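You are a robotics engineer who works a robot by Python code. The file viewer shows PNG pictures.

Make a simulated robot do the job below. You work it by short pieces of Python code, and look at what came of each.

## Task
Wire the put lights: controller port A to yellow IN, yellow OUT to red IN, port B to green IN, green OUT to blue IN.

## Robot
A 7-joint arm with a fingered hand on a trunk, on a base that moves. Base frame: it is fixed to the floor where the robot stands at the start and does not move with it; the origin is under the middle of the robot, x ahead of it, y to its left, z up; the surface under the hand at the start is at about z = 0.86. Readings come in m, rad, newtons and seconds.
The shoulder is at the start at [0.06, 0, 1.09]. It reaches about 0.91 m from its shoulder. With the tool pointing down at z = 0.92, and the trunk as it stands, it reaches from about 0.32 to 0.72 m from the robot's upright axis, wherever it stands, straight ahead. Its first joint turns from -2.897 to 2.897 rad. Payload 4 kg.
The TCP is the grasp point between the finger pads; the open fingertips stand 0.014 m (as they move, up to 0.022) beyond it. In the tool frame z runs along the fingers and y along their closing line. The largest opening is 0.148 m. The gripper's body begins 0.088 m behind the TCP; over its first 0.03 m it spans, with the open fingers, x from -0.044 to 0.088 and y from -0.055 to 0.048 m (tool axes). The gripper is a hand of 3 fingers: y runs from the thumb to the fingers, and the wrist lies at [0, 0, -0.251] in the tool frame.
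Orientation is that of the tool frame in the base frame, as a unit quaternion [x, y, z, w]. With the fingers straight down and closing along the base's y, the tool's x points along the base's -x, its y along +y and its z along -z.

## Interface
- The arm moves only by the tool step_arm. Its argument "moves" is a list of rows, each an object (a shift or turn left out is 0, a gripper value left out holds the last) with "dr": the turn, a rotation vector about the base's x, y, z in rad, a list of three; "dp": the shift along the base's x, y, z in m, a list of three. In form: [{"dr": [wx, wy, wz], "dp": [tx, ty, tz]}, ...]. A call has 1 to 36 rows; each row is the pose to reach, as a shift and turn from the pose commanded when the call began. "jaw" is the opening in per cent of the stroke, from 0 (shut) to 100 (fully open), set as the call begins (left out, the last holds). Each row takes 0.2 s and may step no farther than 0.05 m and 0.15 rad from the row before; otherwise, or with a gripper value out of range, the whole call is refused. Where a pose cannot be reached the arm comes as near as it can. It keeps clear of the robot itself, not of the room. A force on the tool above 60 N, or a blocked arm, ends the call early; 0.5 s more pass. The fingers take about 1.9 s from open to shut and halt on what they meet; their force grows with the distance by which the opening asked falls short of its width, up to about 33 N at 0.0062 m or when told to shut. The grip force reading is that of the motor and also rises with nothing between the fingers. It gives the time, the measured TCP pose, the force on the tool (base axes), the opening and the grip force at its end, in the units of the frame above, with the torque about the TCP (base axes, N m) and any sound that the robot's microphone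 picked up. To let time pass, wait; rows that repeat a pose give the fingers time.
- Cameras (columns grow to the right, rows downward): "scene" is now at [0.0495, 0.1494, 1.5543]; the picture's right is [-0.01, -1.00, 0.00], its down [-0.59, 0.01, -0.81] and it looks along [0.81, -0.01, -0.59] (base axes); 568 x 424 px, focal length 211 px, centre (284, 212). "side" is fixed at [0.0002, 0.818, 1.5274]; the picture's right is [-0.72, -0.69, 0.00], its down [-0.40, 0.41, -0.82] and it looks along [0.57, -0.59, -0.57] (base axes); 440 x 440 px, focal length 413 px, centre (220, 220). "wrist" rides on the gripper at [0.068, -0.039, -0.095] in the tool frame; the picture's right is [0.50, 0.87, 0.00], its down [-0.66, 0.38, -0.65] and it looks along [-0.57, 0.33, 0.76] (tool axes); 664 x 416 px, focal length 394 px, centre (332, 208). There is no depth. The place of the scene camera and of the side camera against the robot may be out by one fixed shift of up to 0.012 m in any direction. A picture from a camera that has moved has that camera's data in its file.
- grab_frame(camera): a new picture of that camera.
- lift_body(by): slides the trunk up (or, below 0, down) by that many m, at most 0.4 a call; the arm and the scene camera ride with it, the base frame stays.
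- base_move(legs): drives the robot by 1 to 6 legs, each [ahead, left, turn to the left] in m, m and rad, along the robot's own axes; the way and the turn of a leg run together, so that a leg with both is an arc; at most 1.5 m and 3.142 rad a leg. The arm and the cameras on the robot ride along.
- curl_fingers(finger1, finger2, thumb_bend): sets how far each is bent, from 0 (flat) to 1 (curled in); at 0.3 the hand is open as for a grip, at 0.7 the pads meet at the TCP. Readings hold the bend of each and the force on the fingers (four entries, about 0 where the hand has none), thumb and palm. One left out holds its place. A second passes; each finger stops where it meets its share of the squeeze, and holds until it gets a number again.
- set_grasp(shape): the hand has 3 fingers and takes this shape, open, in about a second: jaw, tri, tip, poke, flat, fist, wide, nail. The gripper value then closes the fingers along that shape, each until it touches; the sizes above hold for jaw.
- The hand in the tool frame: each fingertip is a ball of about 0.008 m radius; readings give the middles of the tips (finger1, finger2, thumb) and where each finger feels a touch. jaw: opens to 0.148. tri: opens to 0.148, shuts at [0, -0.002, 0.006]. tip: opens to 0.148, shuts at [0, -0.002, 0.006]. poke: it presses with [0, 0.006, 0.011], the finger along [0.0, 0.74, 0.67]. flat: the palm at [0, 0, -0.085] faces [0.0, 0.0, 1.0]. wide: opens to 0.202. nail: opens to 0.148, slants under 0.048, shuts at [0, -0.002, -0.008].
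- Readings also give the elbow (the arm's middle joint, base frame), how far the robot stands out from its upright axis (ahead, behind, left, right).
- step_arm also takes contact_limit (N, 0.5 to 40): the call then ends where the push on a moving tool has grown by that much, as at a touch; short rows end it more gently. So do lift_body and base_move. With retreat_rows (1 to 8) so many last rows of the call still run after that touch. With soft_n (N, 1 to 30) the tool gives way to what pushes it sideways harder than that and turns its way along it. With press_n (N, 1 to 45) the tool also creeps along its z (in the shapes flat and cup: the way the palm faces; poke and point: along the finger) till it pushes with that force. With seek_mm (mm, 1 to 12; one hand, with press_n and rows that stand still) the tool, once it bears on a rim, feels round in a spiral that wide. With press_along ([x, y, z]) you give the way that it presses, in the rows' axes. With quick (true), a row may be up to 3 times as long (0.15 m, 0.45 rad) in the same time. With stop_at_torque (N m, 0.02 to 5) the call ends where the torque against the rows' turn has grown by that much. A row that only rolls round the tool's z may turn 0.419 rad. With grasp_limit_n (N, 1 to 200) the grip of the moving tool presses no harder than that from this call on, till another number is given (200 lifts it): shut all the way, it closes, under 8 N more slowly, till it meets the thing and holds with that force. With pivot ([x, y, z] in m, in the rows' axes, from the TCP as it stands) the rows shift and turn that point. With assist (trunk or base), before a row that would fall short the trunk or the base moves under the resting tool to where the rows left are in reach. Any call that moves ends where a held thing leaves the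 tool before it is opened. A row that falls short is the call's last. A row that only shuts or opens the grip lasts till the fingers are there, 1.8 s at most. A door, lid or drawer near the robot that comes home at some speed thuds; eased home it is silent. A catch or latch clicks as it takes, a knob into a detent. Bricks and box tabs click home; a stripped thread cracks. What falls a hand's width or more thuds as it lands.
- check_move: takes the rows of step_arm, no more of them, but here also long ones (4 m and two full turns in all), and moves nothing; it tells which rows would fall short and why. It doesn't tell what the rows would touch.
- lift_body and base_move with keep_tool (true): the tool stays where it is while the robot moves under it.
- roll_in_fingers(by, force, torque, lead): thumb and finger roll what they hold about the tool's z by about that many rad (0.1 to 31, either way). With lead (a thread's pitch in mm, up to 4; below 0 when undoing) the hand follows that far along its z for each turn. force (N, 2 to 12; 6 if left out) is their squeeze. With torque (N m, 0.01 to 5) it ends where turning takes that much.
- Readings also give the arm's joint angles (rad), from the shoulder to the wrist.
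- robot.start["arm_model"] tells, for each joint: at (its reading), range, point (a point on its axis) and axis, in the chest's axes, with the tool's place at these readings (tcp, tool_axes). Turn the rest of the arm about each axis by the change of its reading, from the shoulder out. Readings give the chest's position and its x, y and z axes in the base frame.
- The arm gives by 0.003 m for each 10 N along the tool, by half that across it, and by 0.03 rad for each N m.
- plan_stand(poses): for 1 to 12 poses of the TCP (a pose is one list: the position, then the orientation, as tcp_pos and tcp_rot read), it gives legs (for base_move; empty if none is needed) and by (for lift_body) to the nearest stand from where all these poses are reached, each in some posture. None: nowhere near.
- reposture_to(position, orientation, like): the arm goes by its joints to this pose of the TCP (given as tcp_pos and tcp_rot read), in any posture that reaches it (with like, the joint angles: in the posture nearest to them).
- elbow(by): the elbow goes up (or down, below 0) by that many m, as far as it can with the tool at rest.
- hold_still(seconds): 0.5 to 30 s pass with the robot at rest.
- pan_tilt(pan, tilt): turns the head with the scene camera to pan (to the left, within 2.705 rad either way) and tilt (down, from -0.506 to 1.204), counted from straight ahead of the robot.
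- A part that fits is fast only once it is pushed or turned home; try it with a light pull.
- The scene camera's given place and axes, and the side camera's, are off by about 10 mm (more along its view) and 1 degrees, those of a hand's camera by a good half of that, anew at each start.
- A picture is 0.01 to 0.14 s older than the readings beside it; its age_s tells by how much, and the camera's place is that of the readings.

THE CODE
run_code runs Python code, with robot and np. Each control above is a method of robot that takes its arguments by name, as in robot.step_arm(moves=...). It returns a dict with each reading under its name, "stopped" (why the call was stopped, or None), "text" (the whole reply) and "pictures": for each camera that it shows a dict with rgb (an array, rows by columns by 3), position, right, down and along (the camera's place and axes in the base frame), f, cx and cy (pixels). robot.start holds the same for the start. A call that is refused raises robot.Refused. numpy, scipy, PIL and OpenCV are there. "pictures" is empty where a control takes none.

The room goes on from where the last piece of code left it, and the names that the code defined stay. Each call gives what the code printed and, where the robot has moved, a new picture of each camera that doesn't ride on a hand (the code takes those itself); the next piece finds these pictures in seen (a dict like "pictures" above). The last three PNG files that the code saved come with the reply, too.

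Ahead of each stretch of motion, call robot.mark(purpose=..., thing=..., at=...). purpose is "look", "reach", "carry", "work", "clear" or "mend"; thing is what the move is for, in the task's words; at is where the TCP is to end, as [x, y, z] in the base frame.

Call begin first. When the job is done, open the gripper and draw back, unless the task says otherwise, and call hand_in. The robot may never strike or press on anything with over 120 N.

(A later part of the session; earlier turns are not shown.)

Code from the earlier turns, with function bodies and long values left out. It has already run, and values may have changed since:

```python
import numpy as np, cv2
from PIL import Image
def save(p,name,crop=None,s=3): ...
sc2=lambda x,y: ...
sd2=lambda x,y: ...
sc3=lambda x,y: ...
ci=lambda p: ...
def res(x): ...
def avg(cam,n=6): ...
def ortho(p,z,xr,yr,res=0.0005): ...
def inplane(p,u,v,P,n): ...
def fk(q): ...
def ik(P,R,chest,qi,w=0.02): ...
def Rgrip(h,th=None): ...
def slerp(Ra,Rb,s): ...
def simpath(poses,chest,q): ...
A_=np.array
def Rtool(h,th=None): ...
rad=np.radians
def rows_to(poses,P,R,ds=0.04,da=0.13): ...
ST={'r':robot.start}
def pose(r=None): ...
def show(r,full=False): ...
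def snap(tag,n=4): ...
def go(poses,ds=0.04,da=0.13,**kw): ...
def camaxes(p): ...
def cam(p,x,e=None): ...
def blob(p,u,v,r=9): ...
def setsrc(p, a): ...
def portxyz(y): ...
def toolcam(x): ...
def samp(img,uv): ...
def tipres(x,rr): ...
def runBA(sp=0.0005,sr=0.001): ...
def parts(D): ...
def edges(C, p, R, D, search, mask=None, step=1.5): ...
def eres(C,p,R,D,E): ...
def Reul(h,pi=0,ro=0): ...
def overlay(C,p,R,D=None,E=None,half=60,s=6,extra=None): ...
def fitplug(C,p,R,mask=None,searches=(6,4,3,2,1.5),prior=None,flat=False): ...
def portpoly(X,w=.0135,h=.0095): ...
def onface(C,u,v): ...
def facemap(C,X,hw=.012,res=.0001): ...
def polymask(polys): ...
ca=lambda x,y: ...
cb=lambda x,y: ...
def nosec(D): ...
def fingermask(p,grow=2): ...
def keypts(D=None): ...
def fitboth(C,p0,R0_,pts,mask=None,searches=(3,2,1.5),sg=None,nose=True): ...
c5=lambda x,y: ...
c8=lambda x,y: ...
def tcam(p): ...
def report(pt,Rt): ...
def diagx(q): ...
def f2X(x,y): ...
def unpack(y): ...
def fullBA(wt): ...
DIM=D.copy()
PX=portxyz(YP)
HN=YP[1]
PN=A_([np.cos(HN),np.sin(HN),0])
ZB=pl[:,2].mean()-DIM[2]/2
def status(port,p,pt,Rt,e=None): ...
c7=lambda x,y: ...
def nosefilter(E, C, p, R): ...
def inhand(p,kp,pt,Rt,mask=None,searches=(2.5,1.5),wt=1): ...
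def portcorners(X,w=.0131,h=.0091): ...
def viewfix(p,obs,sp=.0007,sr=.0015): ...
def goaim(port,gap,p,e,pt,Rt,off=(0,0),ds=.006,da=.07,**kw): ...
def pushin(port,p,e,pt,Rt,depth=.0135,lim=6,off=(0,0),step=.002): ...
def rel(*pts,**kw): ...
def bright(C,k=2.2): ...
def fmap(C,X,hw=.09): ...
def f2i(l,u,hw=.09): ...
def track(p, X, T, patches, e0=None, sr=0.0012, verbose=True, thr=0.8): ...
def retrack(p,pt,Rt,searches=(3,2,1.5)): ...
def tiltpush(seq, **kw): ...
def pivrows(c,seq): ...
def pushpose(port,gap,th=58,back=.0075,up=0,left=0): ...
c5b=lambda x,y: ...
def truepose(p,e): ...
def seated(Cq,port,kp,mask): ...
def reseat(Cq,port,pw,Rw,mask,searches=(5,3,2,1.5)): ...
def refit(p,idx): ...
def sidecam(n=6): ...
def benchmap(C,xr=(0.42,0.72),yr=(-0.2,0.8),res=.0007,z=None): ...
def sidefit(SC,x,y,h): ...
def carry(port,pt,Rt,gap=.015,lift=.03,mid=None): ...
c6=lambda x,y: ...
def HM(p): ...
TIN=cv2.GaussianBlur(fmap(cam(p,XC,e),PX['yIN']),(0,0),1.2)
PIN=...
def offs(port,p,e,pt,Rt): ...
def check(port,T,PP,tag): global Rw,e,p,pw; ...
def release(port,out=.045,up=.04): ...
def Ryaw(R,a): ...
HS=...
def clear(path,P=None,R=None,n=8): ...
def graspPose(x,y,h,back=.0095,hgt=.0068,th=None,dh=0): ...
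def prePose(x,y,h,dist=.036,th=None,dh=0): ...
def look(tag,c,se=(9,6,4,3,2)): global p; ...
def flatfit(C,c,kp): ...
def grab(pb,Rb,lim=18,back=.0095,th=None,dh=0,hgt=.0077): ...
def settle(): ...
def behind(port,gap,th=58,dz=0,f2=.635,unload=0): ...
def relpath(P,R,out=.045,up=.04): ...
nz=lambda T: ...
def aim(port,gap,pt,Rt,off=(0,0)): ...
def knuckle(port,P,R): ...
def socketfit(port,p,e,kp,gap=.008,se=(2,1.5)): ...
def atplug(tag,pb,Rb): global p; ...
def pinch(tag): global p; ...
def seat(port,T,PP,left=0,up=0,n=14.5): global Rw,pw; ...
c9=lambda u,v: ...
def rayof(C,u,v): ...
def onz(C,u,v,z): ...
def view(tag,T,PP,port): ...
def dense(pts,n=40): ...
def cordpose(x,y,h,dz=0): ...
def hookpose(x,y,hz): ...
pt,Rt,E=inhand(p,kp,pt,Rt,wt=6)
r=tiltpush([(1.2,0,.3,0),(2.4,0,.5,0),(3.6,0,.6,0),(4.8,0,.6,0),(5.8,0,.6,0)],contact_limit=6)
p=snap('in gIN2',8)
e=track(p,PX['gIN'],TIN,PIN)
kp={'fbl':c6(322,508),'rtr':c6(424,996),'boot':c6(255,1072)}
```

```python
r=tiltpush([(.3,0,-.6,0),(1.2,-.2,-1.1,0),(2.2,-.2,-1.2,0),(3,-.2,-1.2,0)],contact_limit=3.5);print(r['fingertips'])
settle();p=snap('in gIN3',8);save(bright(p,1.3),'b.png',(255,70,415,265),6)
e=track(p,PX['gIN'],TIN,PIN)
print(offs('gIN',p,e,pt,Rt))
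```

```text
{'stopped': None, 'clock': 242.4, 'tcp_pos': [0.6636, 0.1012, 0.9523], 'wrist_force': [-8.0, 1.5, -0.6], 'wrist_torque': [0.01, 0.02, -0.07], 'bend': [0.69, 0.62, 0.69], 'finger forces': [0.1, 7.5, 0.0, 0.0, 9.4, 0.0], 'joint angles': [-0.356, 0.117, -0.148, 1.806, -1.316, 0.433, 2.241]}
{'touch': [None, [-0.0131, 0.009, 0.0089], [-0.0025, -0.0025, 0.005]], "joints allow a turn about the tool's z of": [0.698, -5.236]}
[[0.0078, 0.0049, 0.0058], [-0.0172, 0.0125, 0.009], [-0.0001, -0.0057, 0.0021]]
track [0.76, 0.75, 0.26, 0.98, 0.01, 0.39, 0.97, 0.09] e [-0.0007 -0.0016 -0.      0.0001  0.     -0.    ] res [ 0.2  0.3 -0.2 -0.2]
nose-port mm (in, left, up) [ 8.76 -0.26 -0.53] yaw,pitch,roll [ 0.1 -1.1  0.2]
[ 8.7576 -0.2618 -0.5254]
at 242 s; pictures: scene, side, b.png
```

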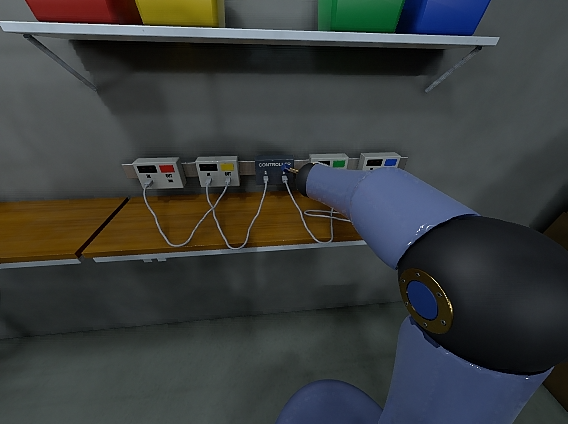

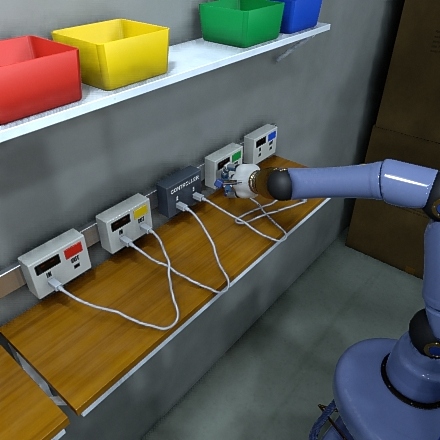

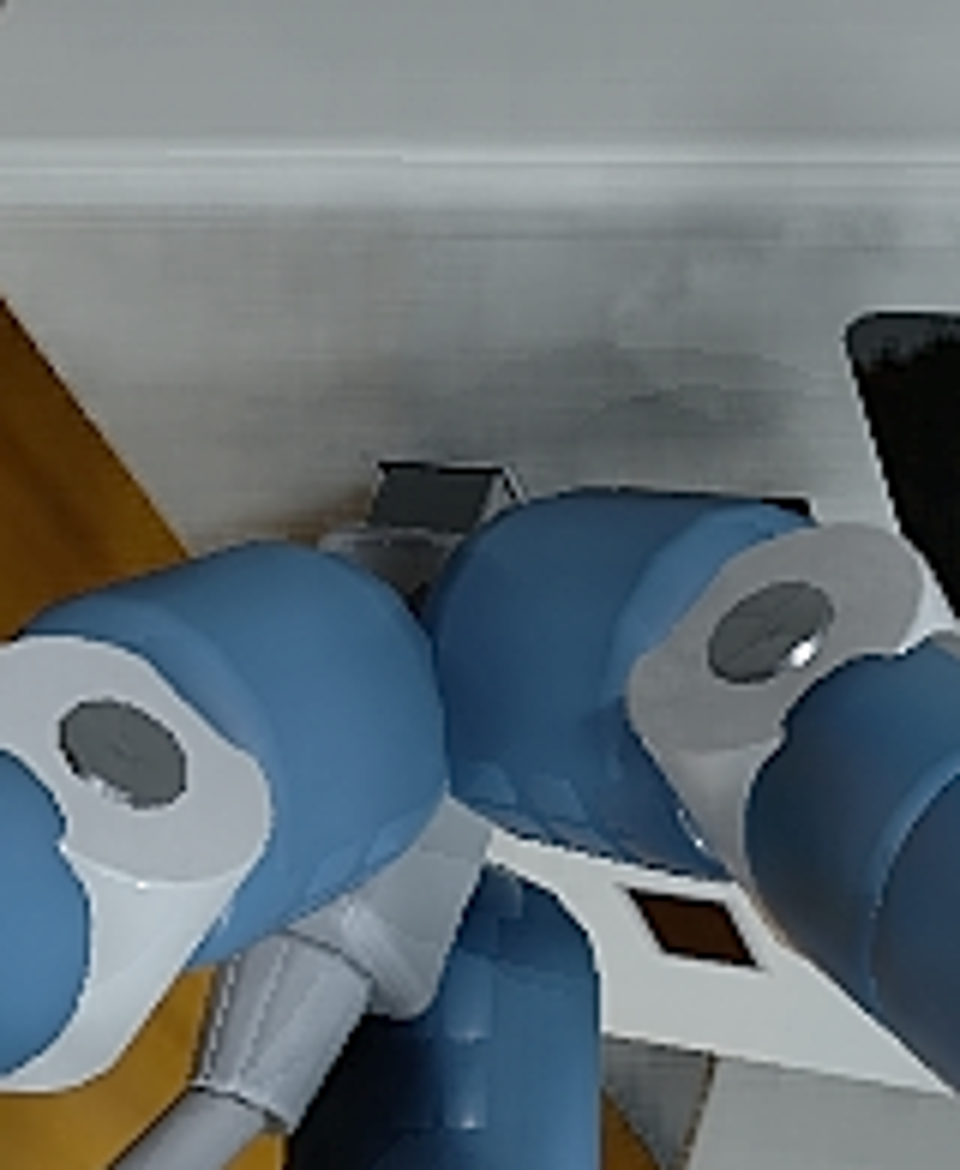

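```python
kp={'fbl':c6(328,535),'rtr':c6(415,1020),'boot':c6(235,1110)}
pw,Rw=socketfit('gIN',p,e,kp,gap=.005)
P,R=pose();Pp,Rp=pushpose('gIN',.005)
tips=A_([[13.2,6.9,6.5],[-22,13.4,6.0],[-.3,-17.5,6.0]])/1e3
for s in np.linspace(0,1,6):
    Pq=P+(Pp-P)*s;Rq=slerp(R,Rp,s);print(np.round(A_([Rw.T@(Pq+Rq@t-pw) for t in tips])*1e3,1).tolist())
print(robot.check_move(moves=rows_to([(Pp,Rp)],P,R,.007,.06))['text'][:200])
```

```text
[ 0.1 -1.5  1.6 -0.6  1.8 -0. ]
nose in,left,up [ 5.4  0.1 -0.1] ypr [-1.0725  0.4203  1.1285]
plug in V [0.0048 0.005  0.0122] yaw,pitch,roll deg [10.429   4.2315 18.558 ] nose V [ 0.0003 -0.0063  0.0338]
  tip in plug frame [0.0018 0.0087 0.0136]
  tip in plug frame [-0.007  -0.0135  0.0025]
  tip in plug frame [-0.0061  0.0124  0.0029]
  touch [-0.0054 -0.0083  0.0026]
  touch [-0.0045  0.0077  0.0025]
[[5.9, 12.1, 17.9], [-11.2, -14.7, 1.5], [-2.8, 21.1, -7.0]]
[[2.9, 9.7, 17.8], [-13.6, -16.7, 0.1], [-6.7, 19.8, -6.4]]
[[-0.2, 7.3, 17.6], [-16.0, -18.6, -1.3], [-10.6, 18.5, -5.7]]
[[-3.2, 5.0, 17.4], [-18.5, -20.4, -2.7], [-14.6, 17.1, -5.0]]
[[-6.2, 2.6, 17.2], [-21.0, -22.1, -4.1], [-18.5, 15.6, -4.2]]
[[-9.3, 0.3, 17.0], [-23.5, -23.7, -5.5], [-22.5, 14.0, -3.4]]
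every row is in reach
fingertips at the last pose, as now bent (base frame): [[0.66, 0.089, 0.955], [0.655, 0.069, 0.938], [0.651, 0.093, 0.946]]
at 242 s; pictures: scene, side, a.png
```

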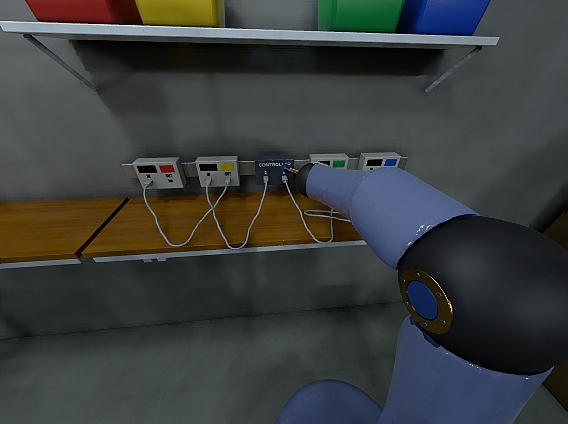

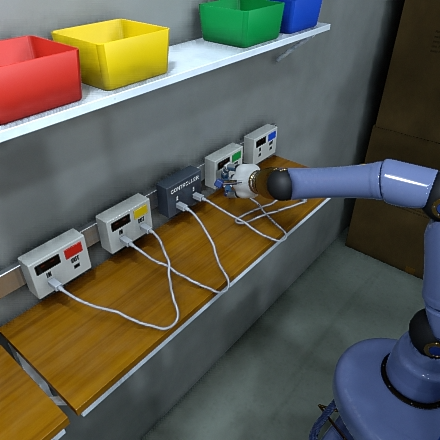

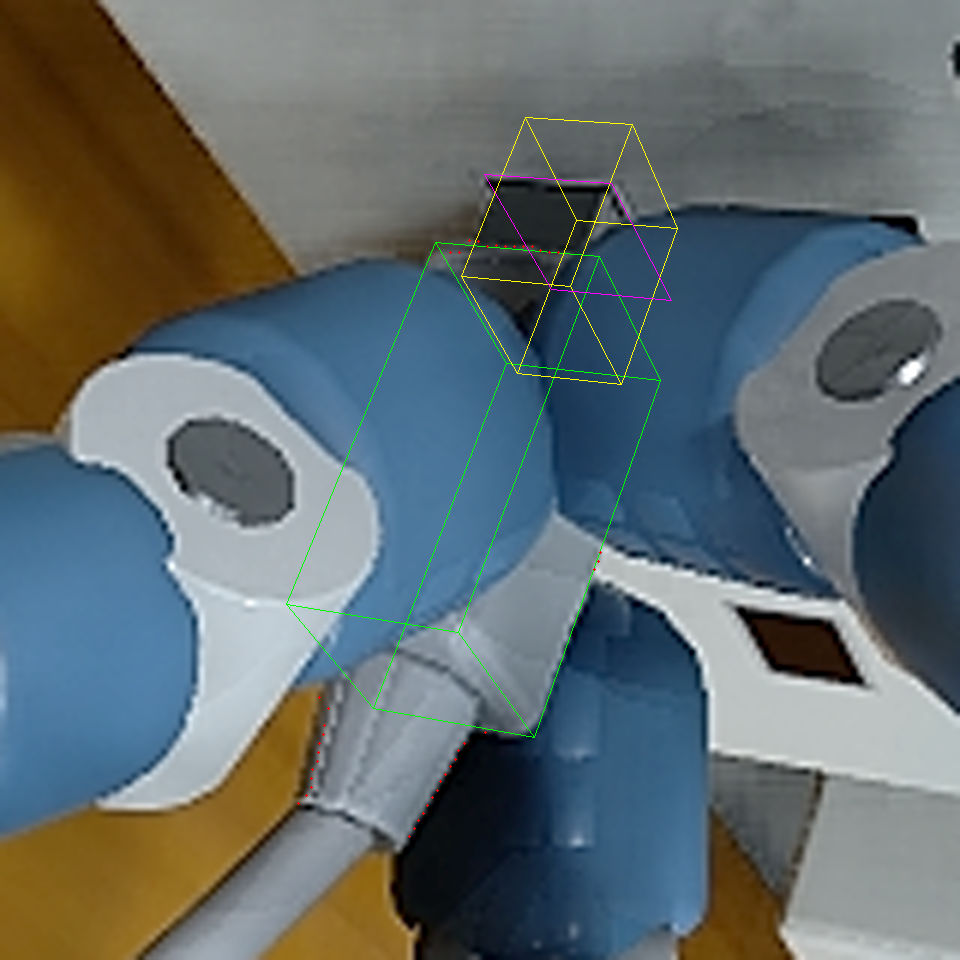

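```python
r=behind('gIN',.0055,th=58,f2=.60,unload=3)
pw,Rw=PX['gIN']-PN*(.0057+DIM[0]/2),Reul(HN)
check('gIN',TIN,PIN,'behind gIN')
```

```text
{'stopped': None, 'clock': 242.7, 'tcp_pos': [0.6631, 0.1013, 0.9526], 'wrist_force': [-3.7, 0.0, -0.1], 'wrist_torque': [-0.03, -0.01, -0.06], 'bend': [0.69, 0.62, 0.69], 'finger forces': [0.0, 7.6, 0.0, 0.0, 8.5, 0.0], 'joint angles': [-0.356, 0.113, -0.147, 1.81, -1.316, 0.433, 2.241]}
{'touch': [None, [-0.014, 0.0083, 0.0074], [-0.003, -0.002, 0.005]], "joints allow a turn about the tool's z of": [0.698, -5.236]}
{'stopped': None, 'clock': 244.0, 'tcp_pos': [0.664, 0.1003, 0.952], 'wrist_force': [-0.3, 0.6, 0.4], 'wrist_torque': [-0.03, 0.02, 0.0], 'bend': [0.66, 0.6, 0.64], 'finger forces': [0.1, 0.0, 0.0, 0.1, 0.0, 0.0], 'joint angles': [-0.356, 0.117, -0.148, 1.806, -1.318, 0.429, 2.243]}
{'mean force': [-1.0, -0.15, 0.23]}
[[0.0126, 0.0087, 0.0062], [-0.0236, 0.013, 0.0064], [-0.0002, -0.0172, 0.0049]]
{'stopped': None, 'clock': 246.1, 'tcp_pos': [0.6462, 0.089, 0.9507], 'wrist_force': [0.0, 0.8, -1.1], 'wrist_torque': [0.0, 0.01, -0.03], 'bend': [0.66, 0.6, 0.64], 'finger forces': [0.0, 0.1, 0.0, 0.1, 0.0, 0.0], 'joint angles': [0.037, 0.049, 0.038, 1.791, 0.213, 0.298, 0.798]}
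{"joints allow a turn about the tool's z of": [2.269, -3.84]}
track [0.87, 0.96, 0.99, 1.0, 0.96, 1.0, 0.92, 0.97] e [ 0.0001 -0.0005  0.      0.0012  0.0003 -0.0002] res [-0.7  1.3 -2.2 -2.8  0.9  0.2  1.4  0.4 -0.1  0.3 -0.5 -0.2  0.7 -0.3 -0.3  0. ]
nose in,left,up [ 4.8 -0.   0.4] body gap 6.3 [-2.6028  0.3552  0.508 ] 0.20490090296575136
plug in V [-0.0013 -0.0077  0.0236] yaw,pitch,roll deg [-2.5404  0.2989  0.6894] nose V [-0.0002 -0.0207  0.0447]
  tip in plug frame [-0.0107 -0.0029  0.0156]
  tip in plug frame [-0.0249 -0.0258 -0.0082]
  tip in plug frame [-0.0251  0.0123 -0.0044]
at 246 s; pictures: scene, side, a.png
```

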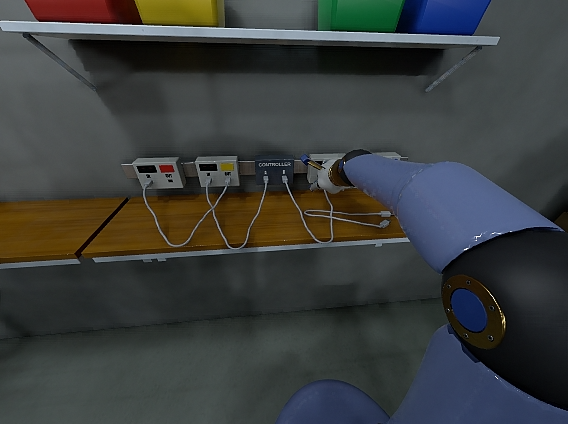

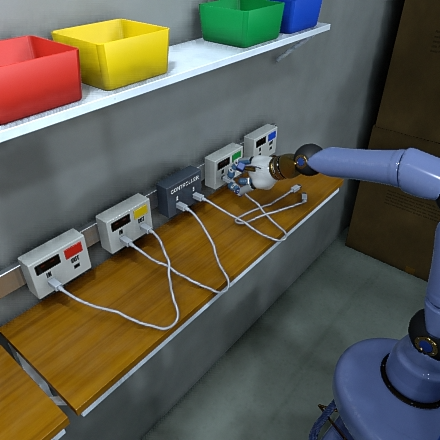

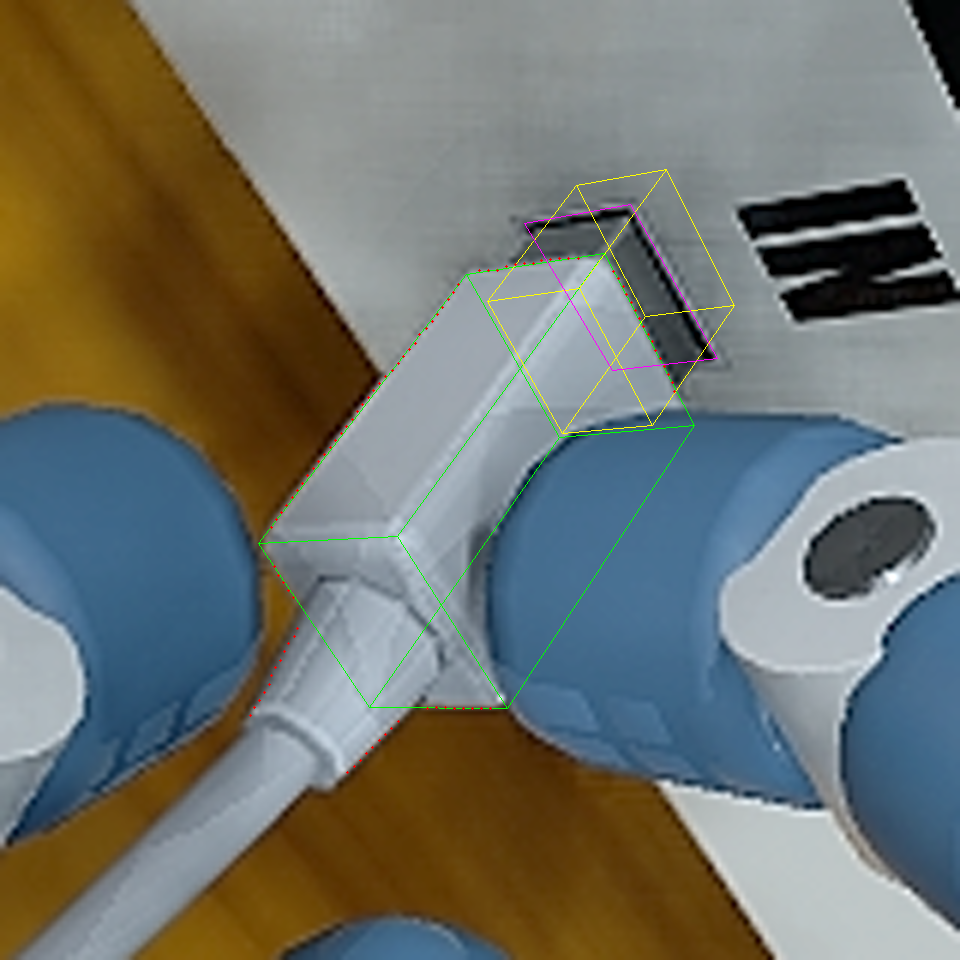

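```python
r=rel((.5,2.6,.8))
r=seat('gIN',TIN,PIN,left=-.6,n=15)
```

```text
{'stopped': None, 'clock': 246.7, 'tcp_pos': [0.6465, 0.0925, 0.9512], 'wrist_force': [-1.0, 0.3, 1.0], 'wrist_torque': [-0.01, 0.03, -0.02], 'bend': [0.66, 0.6, 0.64], 'finger forces': [0.0, 0.0, 0.0, 0.1, 0.0, 0.1], 'joint angles': [0.028, 0.049, 0.037, 1.789, 0.188, 0.3, 0.826]}
{"joints allow a turn about the tool's z of": [2.269, -3.84]}
{'stopped': None, 'clock': 247.9, 'tcp_pos': [0.6465, 0.0925, 0.9512], 'wrist_force': [0.7, 0.3, 0.0], 'wrist_torque': [-0.01, -0.02, 0.03], 'bend': [0.66, 0.65, 0.68], 'finger forces': [0.0, 0.0, 0.1, 0.0, 0.0, 0.0], 'joint angles': [0.028, 0.049, 0.037, 1.789, 0.188, 0.3, 0.826]}
{'mean force': [0.11, -0.09, -0.09]}
[[0.0126, 0.0087, 0.0062], [-0.0133, 0.0073, 0.0078], [0.0003, -0.013, 0.0054]]
{'stopped': None, 'clock': 249.6, 'tcp_pos': [0.6573, 0.0901, 0.953], 'wrist_force': [-13.2, -4.8, 0.2], 'wrist_torque': [-0.05, 0.08, -0.01], 'bend': [0.66, 0.68, 0.67], 'finger forces': [0.1, 10.7, 0.1, 0.0, 4.2, 0.0], 'joint angles': [0.024, 0.086, 0.031, 1.744, 0.176, 0.314, 0.836]}
{'touch': [None, [-0.0073, 0.0023, 0.0103], [0.0003, -0.0091, 0.0099]], "joints allow a turn about the tool's z of": [2.269, -4.887], 'heard': 'snap'}
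[[0.0126, 0.0087, 0.0062], [-0.0106, 0.0039, 0.0061], [0.0003, -0.0124, 0.0059]] [None, [-0.0073, 0.0023, 0.0103], [0.0003, -0.0091, 0.0099]] snap
track [-0.53, 0.32, 0.91, 1.0, 0.13, 0.98, 0.45, 0.95] e [-0.0007 -0.0009 -0.0006  0.0006 -0.0004 -0.0006] res [ 0.5 -1.   0.4  0.3  0.4  8.3 -1.6 -1.6]
nose in,left,up [10.6 -0.1  0.2] body gap 0.5 [-1.2158  0.1725  0.0765] 0.09744643553609333
plug in V [-0.0009 -0.0038  0.0207] yaw,pitch,roll deg [-0.8628 -0.2674  0.3401] nose V [-0.0005 -0.017   0.0417]
  tip in plug frame [-0.0061 -0.0021  0.0175]
  tip in plug frame [-0.0181 -0.0098 -0.0014]
  tip in plug frame [-0.0178  0.0098 -0.0004]
  touch [-0.0135 -0.0067 -0.002 ]
  touch [-0.0135  0.007  -0.0011]
knuckle 11.8
at 250 s; pictures: scene, side, a.png
```

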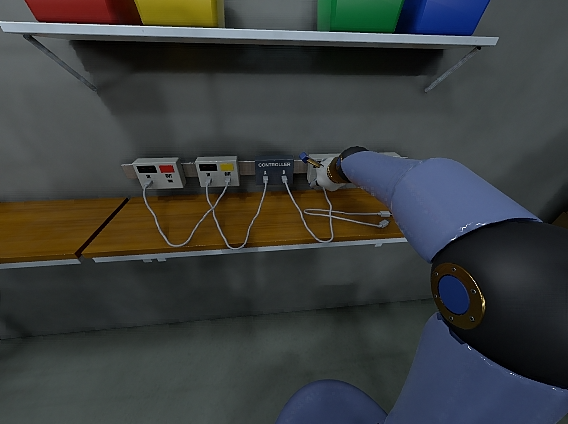

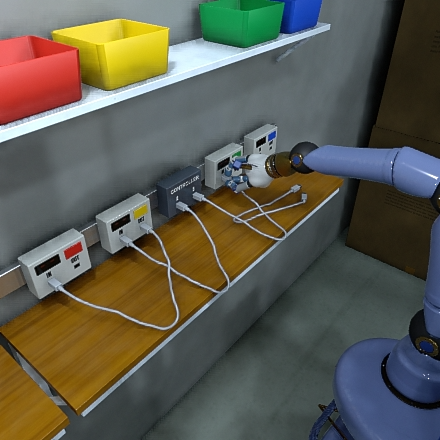

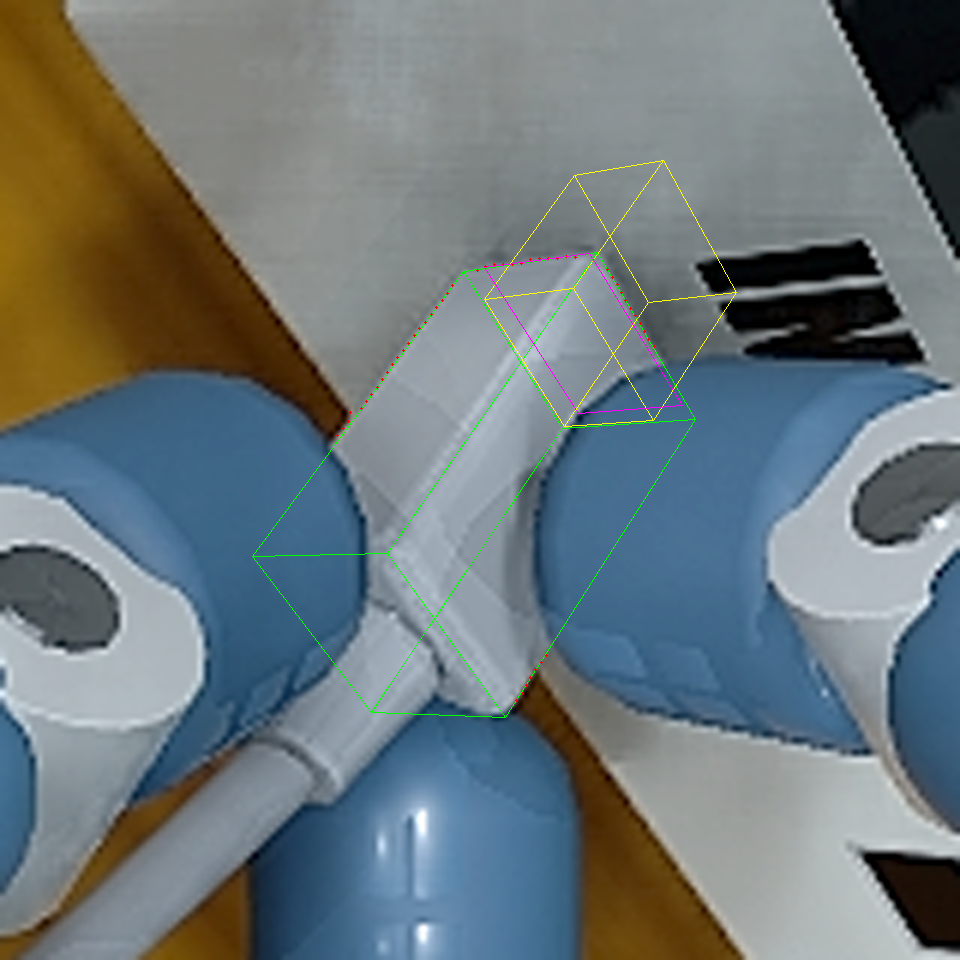

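```python
r=release('gIN',out=.05,up=.045)
SC=sidecam();Image.fromarray(benchmap(SC,(0.42,0.74),(-0.2,0.3),res=.0004)).save('a.png')
p=snap('left gIN',4);save(bright(p,1.3),'b.png',None,2)
```

```text
{'stopped': None, 'clock': 251.3, 'tcp_pos': [0.6093, 0.0872, 0.9968], 'wrist_force': [0.0, -0.2, -0.7], 'wrist_torque': [-0.02, 0.0, -0.01], 'bend': [0.63, 0.63, 0.64], 'finger forces': [0.0, 0.0, 0.0, 0.1, 0.0, 0.0], 'joint angles': [0.035, -0.07, 0.028, 1.78, 0.169, 0.426, 0.846]}
{"joints allow a turn about the tool's z of": [2.269, -3.84]}
at 251 s; pictures: scene, side, a.png, b.png
```

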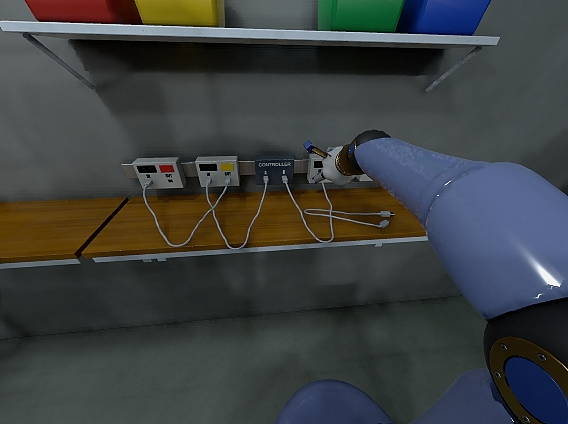

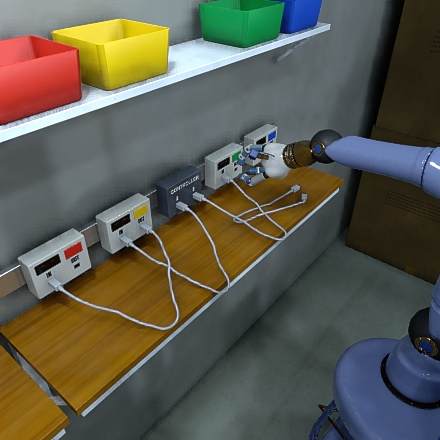

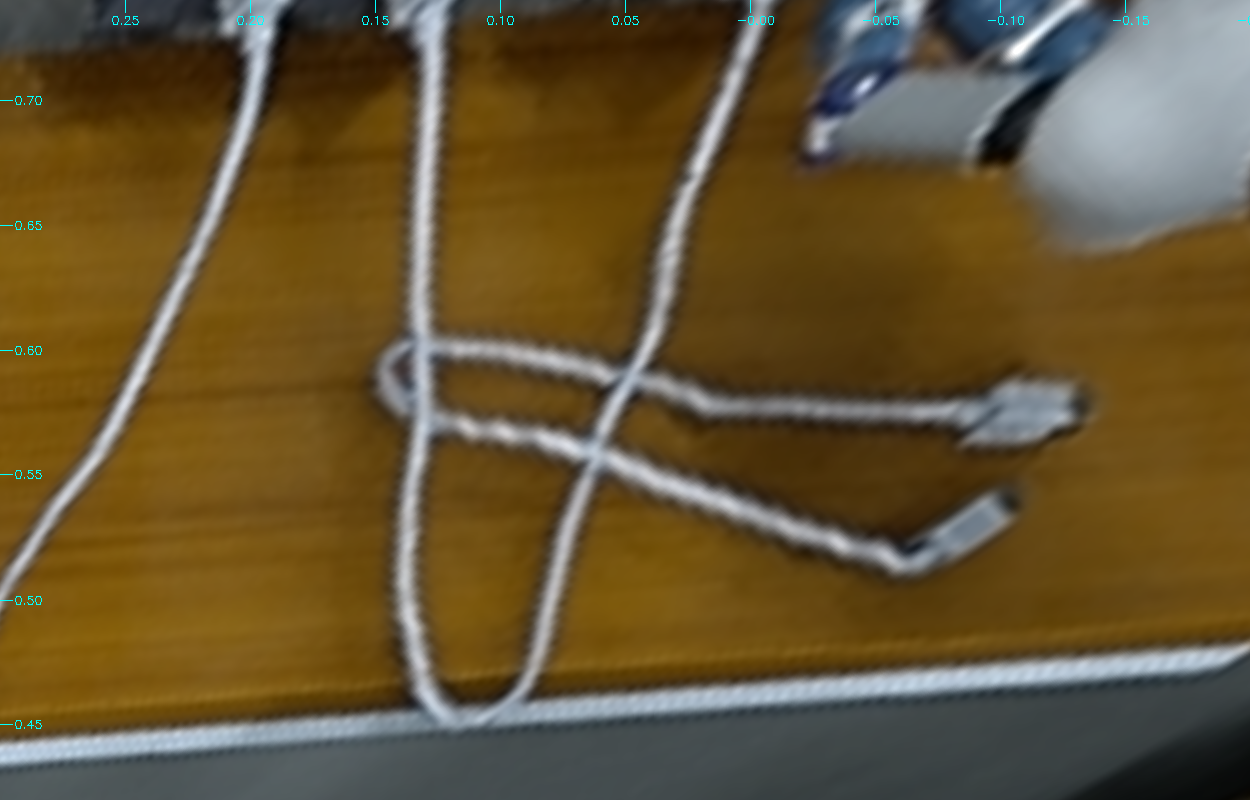

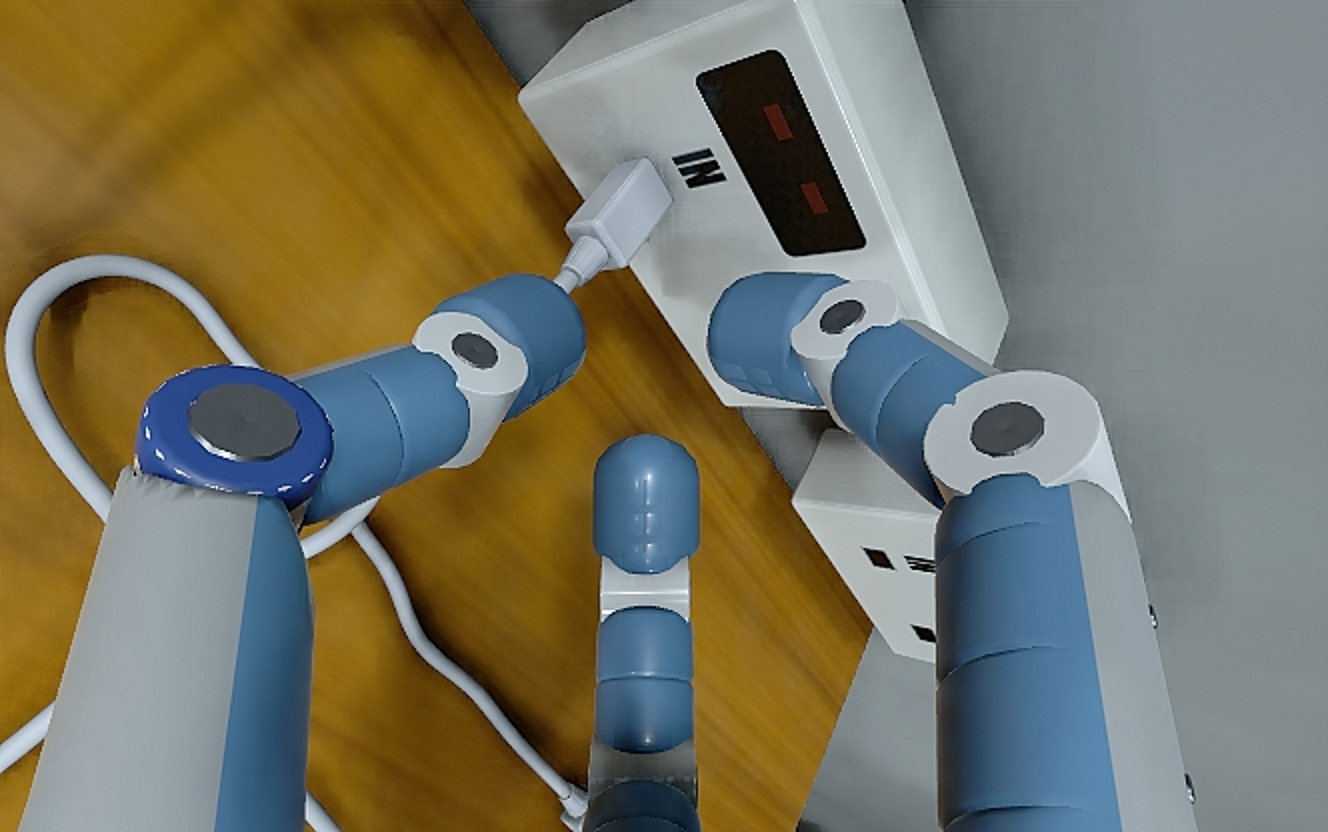

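```python
a=sidefit(SC,.577,-.112,np.radians(-88));c4a=(a[0][0],a[0][1],np.arctan2(a[1][1,0],a[1][0,0]));print(c4a,np.degrees(c4a[2]),a[3])
i1=overlay(SC,a[0],a[1],E=a[2],half=24,s=16)
b=sidefit(SC,.53,-.088,np.radians(-55));c4b=(b[0][0],b[0][1],np.arctan2(b[1][1,0],b[1][0,0]));print(c4b,np.degrees(c4b[2]),b[3])
i2=overlay(SC,b[0],b[1],E=b[2],half=24,s=16)
Image.fromarray(np.hstack([i1,i2])).save('a.png')
P,R=pose()
for dh in (0,10):
    Pp,Rp=prePose(*c4a,dh=rad(dh));Pg,Rg=graspPose(*c4a,back=.0085,hgt=.0073,dh=rad(dh))
    path=[(A_([.585,.01,1.0]),slerp(R,Rp,.45)),(Pp+A_([0,.02,.03]),slerp(R,Rp,.92)),(Pp,Rp),(Pg,Rg)]
    clear(path,P,R);print(robot.check_move(moves=rows_to(path,P,R,.04,.14))['text'][:400])
    for k,(c_,rr) in HS.items():
        X=Pg+Rg@A_(c_);print(k,X,'over bench',round((X[2]-rr-ZB)*1e3),'in c4b frame',np.round(b[1].T@(X-b[0])*1e3))
    for t in ST['r']['fingertips']:
        X=Pg+Rg@A_(t);print('tip',X,np.round(b[1].T@(X-b[0])*1e3))
print(ST['r']['joint angles'] if 'joint angles' in ST['r'] else ST['r'].keys())
```

```text
(np.float64(0.5747494283413016), np.float64(-0.1047958653451552), np.float64(-1.585389925978961)) -90.83615164115245 0.08993269642065127
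(np.float64(0.524685895046649), np.float64(-0.08141848659905872), np.float64(-0.9474865183544467)) -54.28697864725441 0.0842255473528481
clearance mm {'cam': 30, 'body': 68, 'flange': 79, 'wrist': 63, 'k_th': 67, 'k_f1': 89, 'k_f2': 113, 'k2_f1': 64, 'k2_th': 86, 'k2_f2': 87}
every row is in reach
fingertips at the last pose, as now bent (base frame): [[0.577, -0.112, 0.896], [0.56, -0.095, 0.869], [0.595, -0.096, 0.869]]
cam [ 0.6473 -0.0324  0.9713] over bench 91 in c4b frame [ 32. 128. 103.]
body [ 0.5762 -0.0033  0.9395] over bench 29 in c4b frame [-33.  87.  71.]
flange [0.5768 0.0391 0.966 ] over bench 71 in c4b frame [-67. 113.  98.]
wrist [0.578  0.1163 1.0142] over bench 107 in c4b frame [-129.  159.  146.]
k_th [ 0.6189 -0.05    0.8812] over bench 6 in c4b frame [29. 95. 13.]
k_f1 [ 0.5748 -0.089   0.9446] over bench 69 in c4b frame [35. 36. 76.]
k_f2 [ 0.5324 -0.0489  0.8814] over bench 6 in c4b frame [-22.  25.  13.]
k2_f1 [ 0.5745 -0.1042  0.9161] over bench 43 in c4b frame [48. 27. 48.]
k2_th [ 0.6037 -0.0781  0.8736] over bench 0 in c4b frame [43. 66.  5.]
k2_f2 [ 0.5459 -0.0772  0.8735] over bench 0 in c4b frame [ 9. 20.  5.]
tip [ 0.5748 -0.1125  0.8956] [54. 23. 27.]
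tip [ 0.5576 -0.0963  0.8693] [31. 18.  1.]
tip [ 0.5916 -0.0966  0.8691] [51. 46.  1.]
clearance mm {'cam': 45, 'body': 87, 'flange': 105, 'wrist': 100, 'k_th': 78, 'k_f1': 89, 'k_f2': 113, 'k2_f1': 64, 'k2_th': 86, 'k2_f2': 87}
every row is in reach
fingertips at the last pose, as now bent (base frame): [[0.58, -0.112, 0.896], [0.56, -0.098, 0.869], [0.594, -0.093, 0.869]]
cam [ 0.6351 -0.0208  0.9713] over bench 91 in c4b frame [ 15. 125. 103.]
body [ 0.5601 -0.0045  0.9395] over bench 29 in c4b frame [-42.  74.  71.]
flange [0.5533 0.0374 0.966 ] over bench 71 in c4b frame [-80.  93.  98.]
wrist [0.541  0.1136 1.0142] over bench 107 in c4b frame [-149.  127.  146.]
k_th [ 0.6102 -0.0431  0.8812] over bench 6 in c4b frame [19. 92. 13.]
k_f1 [ 0.5736 -0.0891  0.9446] over bench 69 in c4b frame [35. 35. 76.]
k_f2 [ 0.5248 -0.057   0.8814] over bench 6 in c4b frame [-20.  14.  13.]
k2_f1 [ 0.5759 -0.1041  0.9161] over bench 43 in c4b frame [48. 28. 48.]
k2_th [ 0.6001 -0.0733  0.8736] over bench 0 in c4b frame [37. 66.  5.]
k2_f2 [ 0.543  -0.0825  0.8735] over bench 0 in c4b frame [12. 14.  5.]
tip [ 0.5776 -0.1123  0.8956] [56. 25. 27.]
tip [ 0.5579 -0.0993  0.8693] [34. 17.  1.]
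tip [ 0.5914 -0.0937  0.8691] [49. 47.  1.]
[0.035, -0.07, 0.028, 1.78, 0.169, 0.426, 0.846]
at 251 s; pictures: scene, side, a.png
```

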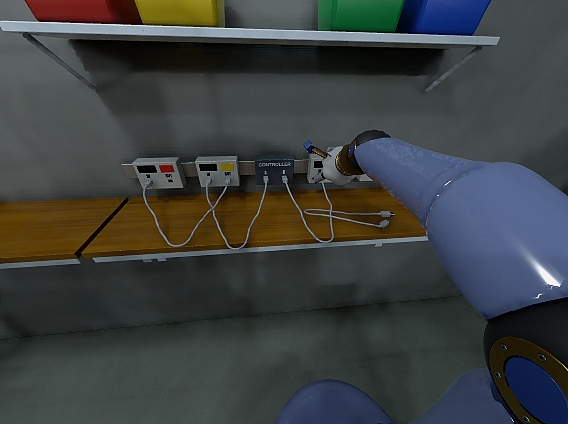

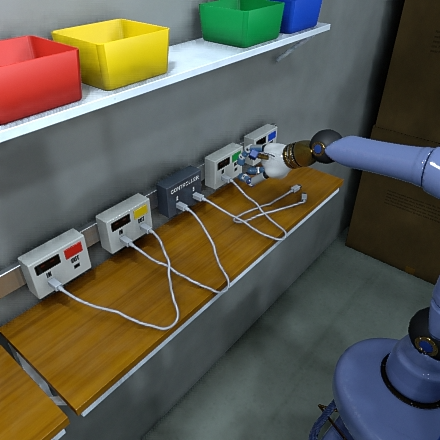

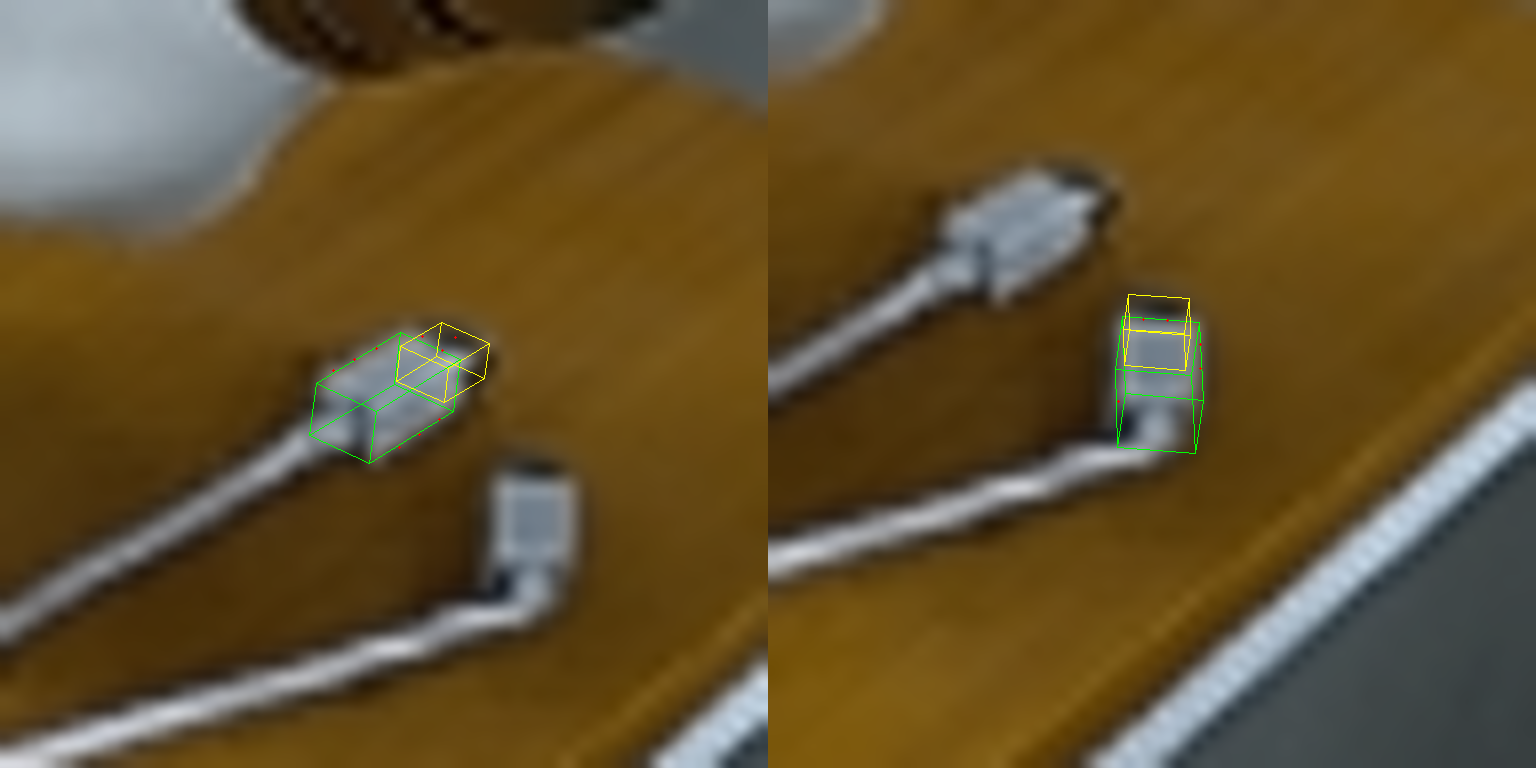

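```python
P,R=pose();Pp,Rp=prePose(*c4a);Pg,Rg=graspPose(*c4a,back=.0085,hgt=.0073)
path=[(A_([.58,.015,.99]),slerp(R,Rp,.48)),(Pp+A_([-.003,.022,.03]),slerp(R,Rp,.92)),(Pp,Rp)]
clear(path,P,R)
robot.mark(purpose="reach",thing="plug of the last cable (for green OUT)",at=Pg.tolist())
r=go(path,ds=.035,da=.135,jaw=16.5);print(r['fingertips'])
pb,Rb=look('pre c4a',c4a)
```

```text
clearance mm {'cam': 30, 'body': 68, 'flange': 79, 'wrist': 68, 'k_th': 67, 'k_f1': 89, 'k_f2': 113, 'k2_f1': 64, 'k2_th': 86, 'k2_f2': 87}
{'stopped': None, 'clock': 254.6, 'tcp_pos': [0.5772, -0.0685, 0.9068], 'wrist_force': [0.1, 0.2, -0.2], 'wrist_torque': [0.01, 0.02, 0.0], 'bend': [0.63, 0.63, 0.64], 'finger forces': [0.0, 0.1, 0.0, 0.0, 0.0, 0.0], 'joint angles': [0.03, 0.536, 0.262, 1.26, -1.114, 1.655, 2.925]}
{"joints allow a turn about the tool's z of": [0.0, -5.934]}
[[0.0179, 0.0102, 0.0059], [-0.0174, 0.0099, 0.0063], [-0.0006, -0.0197, 0.0062]]
[ 0.5753 -0.1082  0.8658] [-91.3447  -0.1558  -0.0119] 0.25912319632901326
at 255 s; pictures: scene, side, a.png, b.png
```

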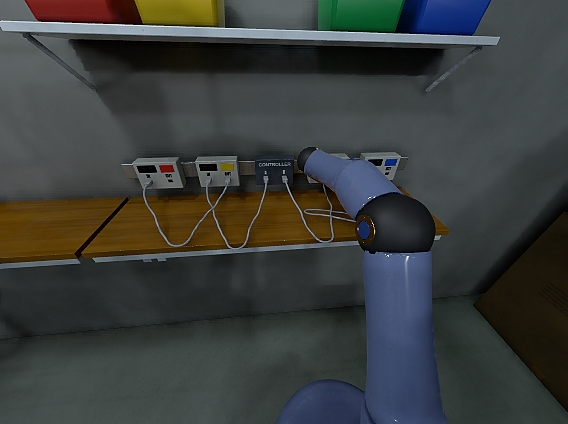

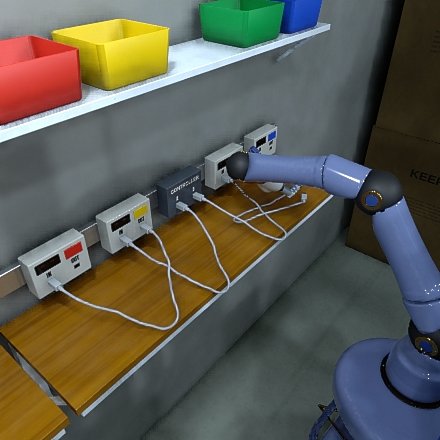

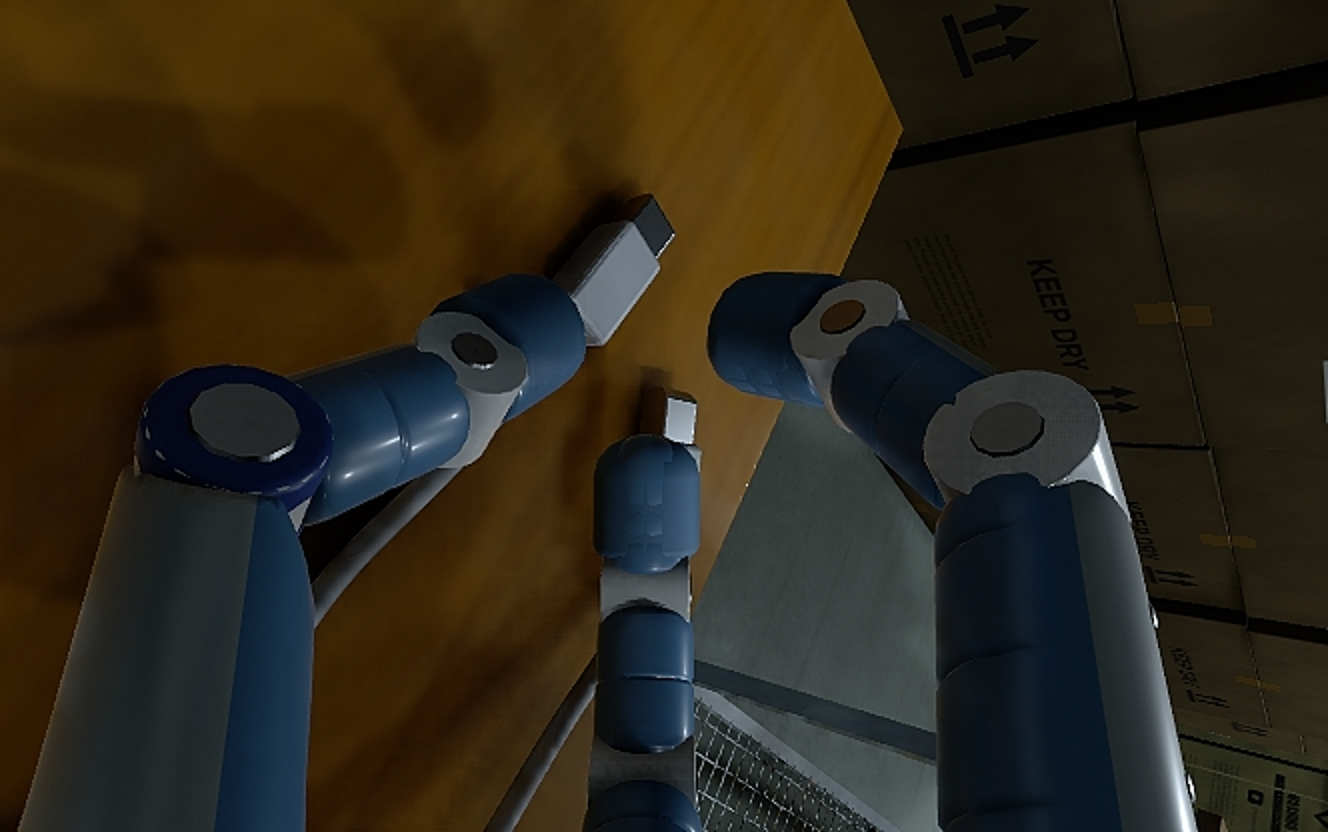

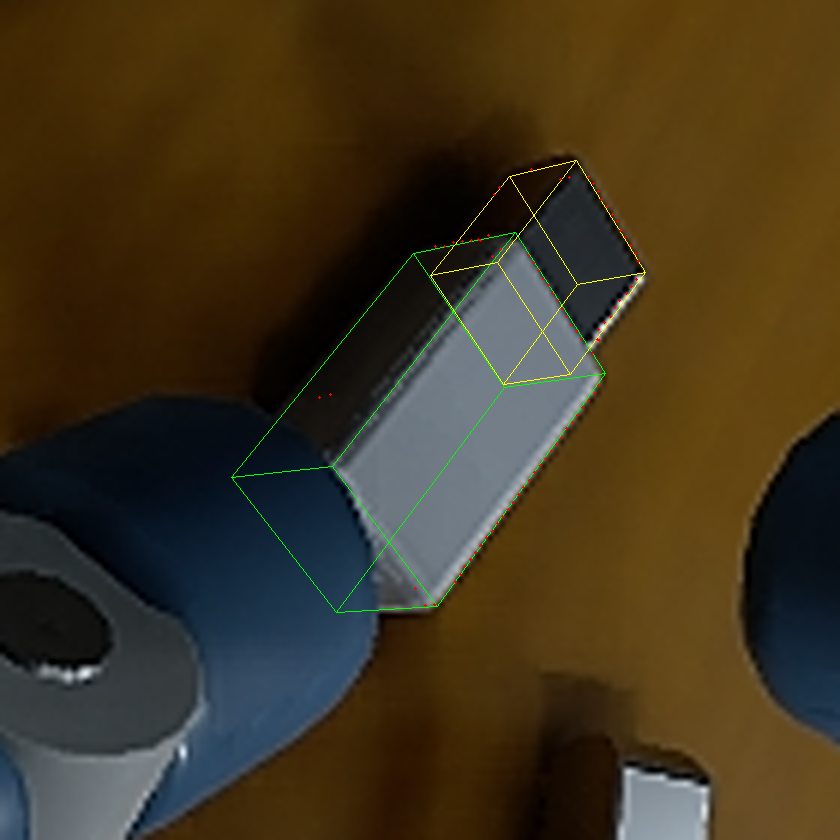

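```python
pb=A_([.576,-.1068,ZB+DIM[2]/2]);Rb=Reul(rad(-91.3))
r=grab(pb,Rb,lim=18,back=.0085,hgt=.0073,dh=rad(1.5))
pb,Rb,T_=atplug('at c4a',pb,Rb)
```

```text
{'stopped': "stopped in row 8: the force on the tool changed by as much as was asked; the commanded pose now lies on the row's line, as far along as the tool got", 'clock': 257.7, 'tcp_pos': [0.5774, -0.0999, 0.8807], 'wrist_force': [0.8, -0.5, 1.0], 'wrist_torque': [0.01, -0.01, -0.03], 'bend': [0.63, 0.63, 0.63], 'finger forces': [0.0, 0.1, 0.1, 0.0, 1.1, 0.0], 'joint angles': [0.08, 0.532, 0.239, 1.349, -1.121, 1.553, 2.951]}
{'touch': [None, None, [-0.005, -0.0214, 0.0148]], "joints allow a turn about the tool's z of": [0.0, -5.934], 'stopped in row 8': "the force on the tool changed by as much as was asked; the commanded pose now lies on the row's line, as far along as the tool got"}
[ 0.5762 -0.0986  0.8812]
[0.009  0.0018 0.0267]
[-0.0065 -0.0161  0.0005]
[-0.0075  0.0179  0.0002]
[ 0.5775 -0.106   0.8688] [-92.0245   0.0398   0.0162] 0.22384366687080703
[[9.8, 0.4, 26.3], [-5.4, -17.7, 0.1], [-6.9, 16.3, -0.3]] TCP z 0.8807 [None, None, [-0.005, -0.0214, 0.0148]]
at 258 s; pictures: scene, side, a.png
```

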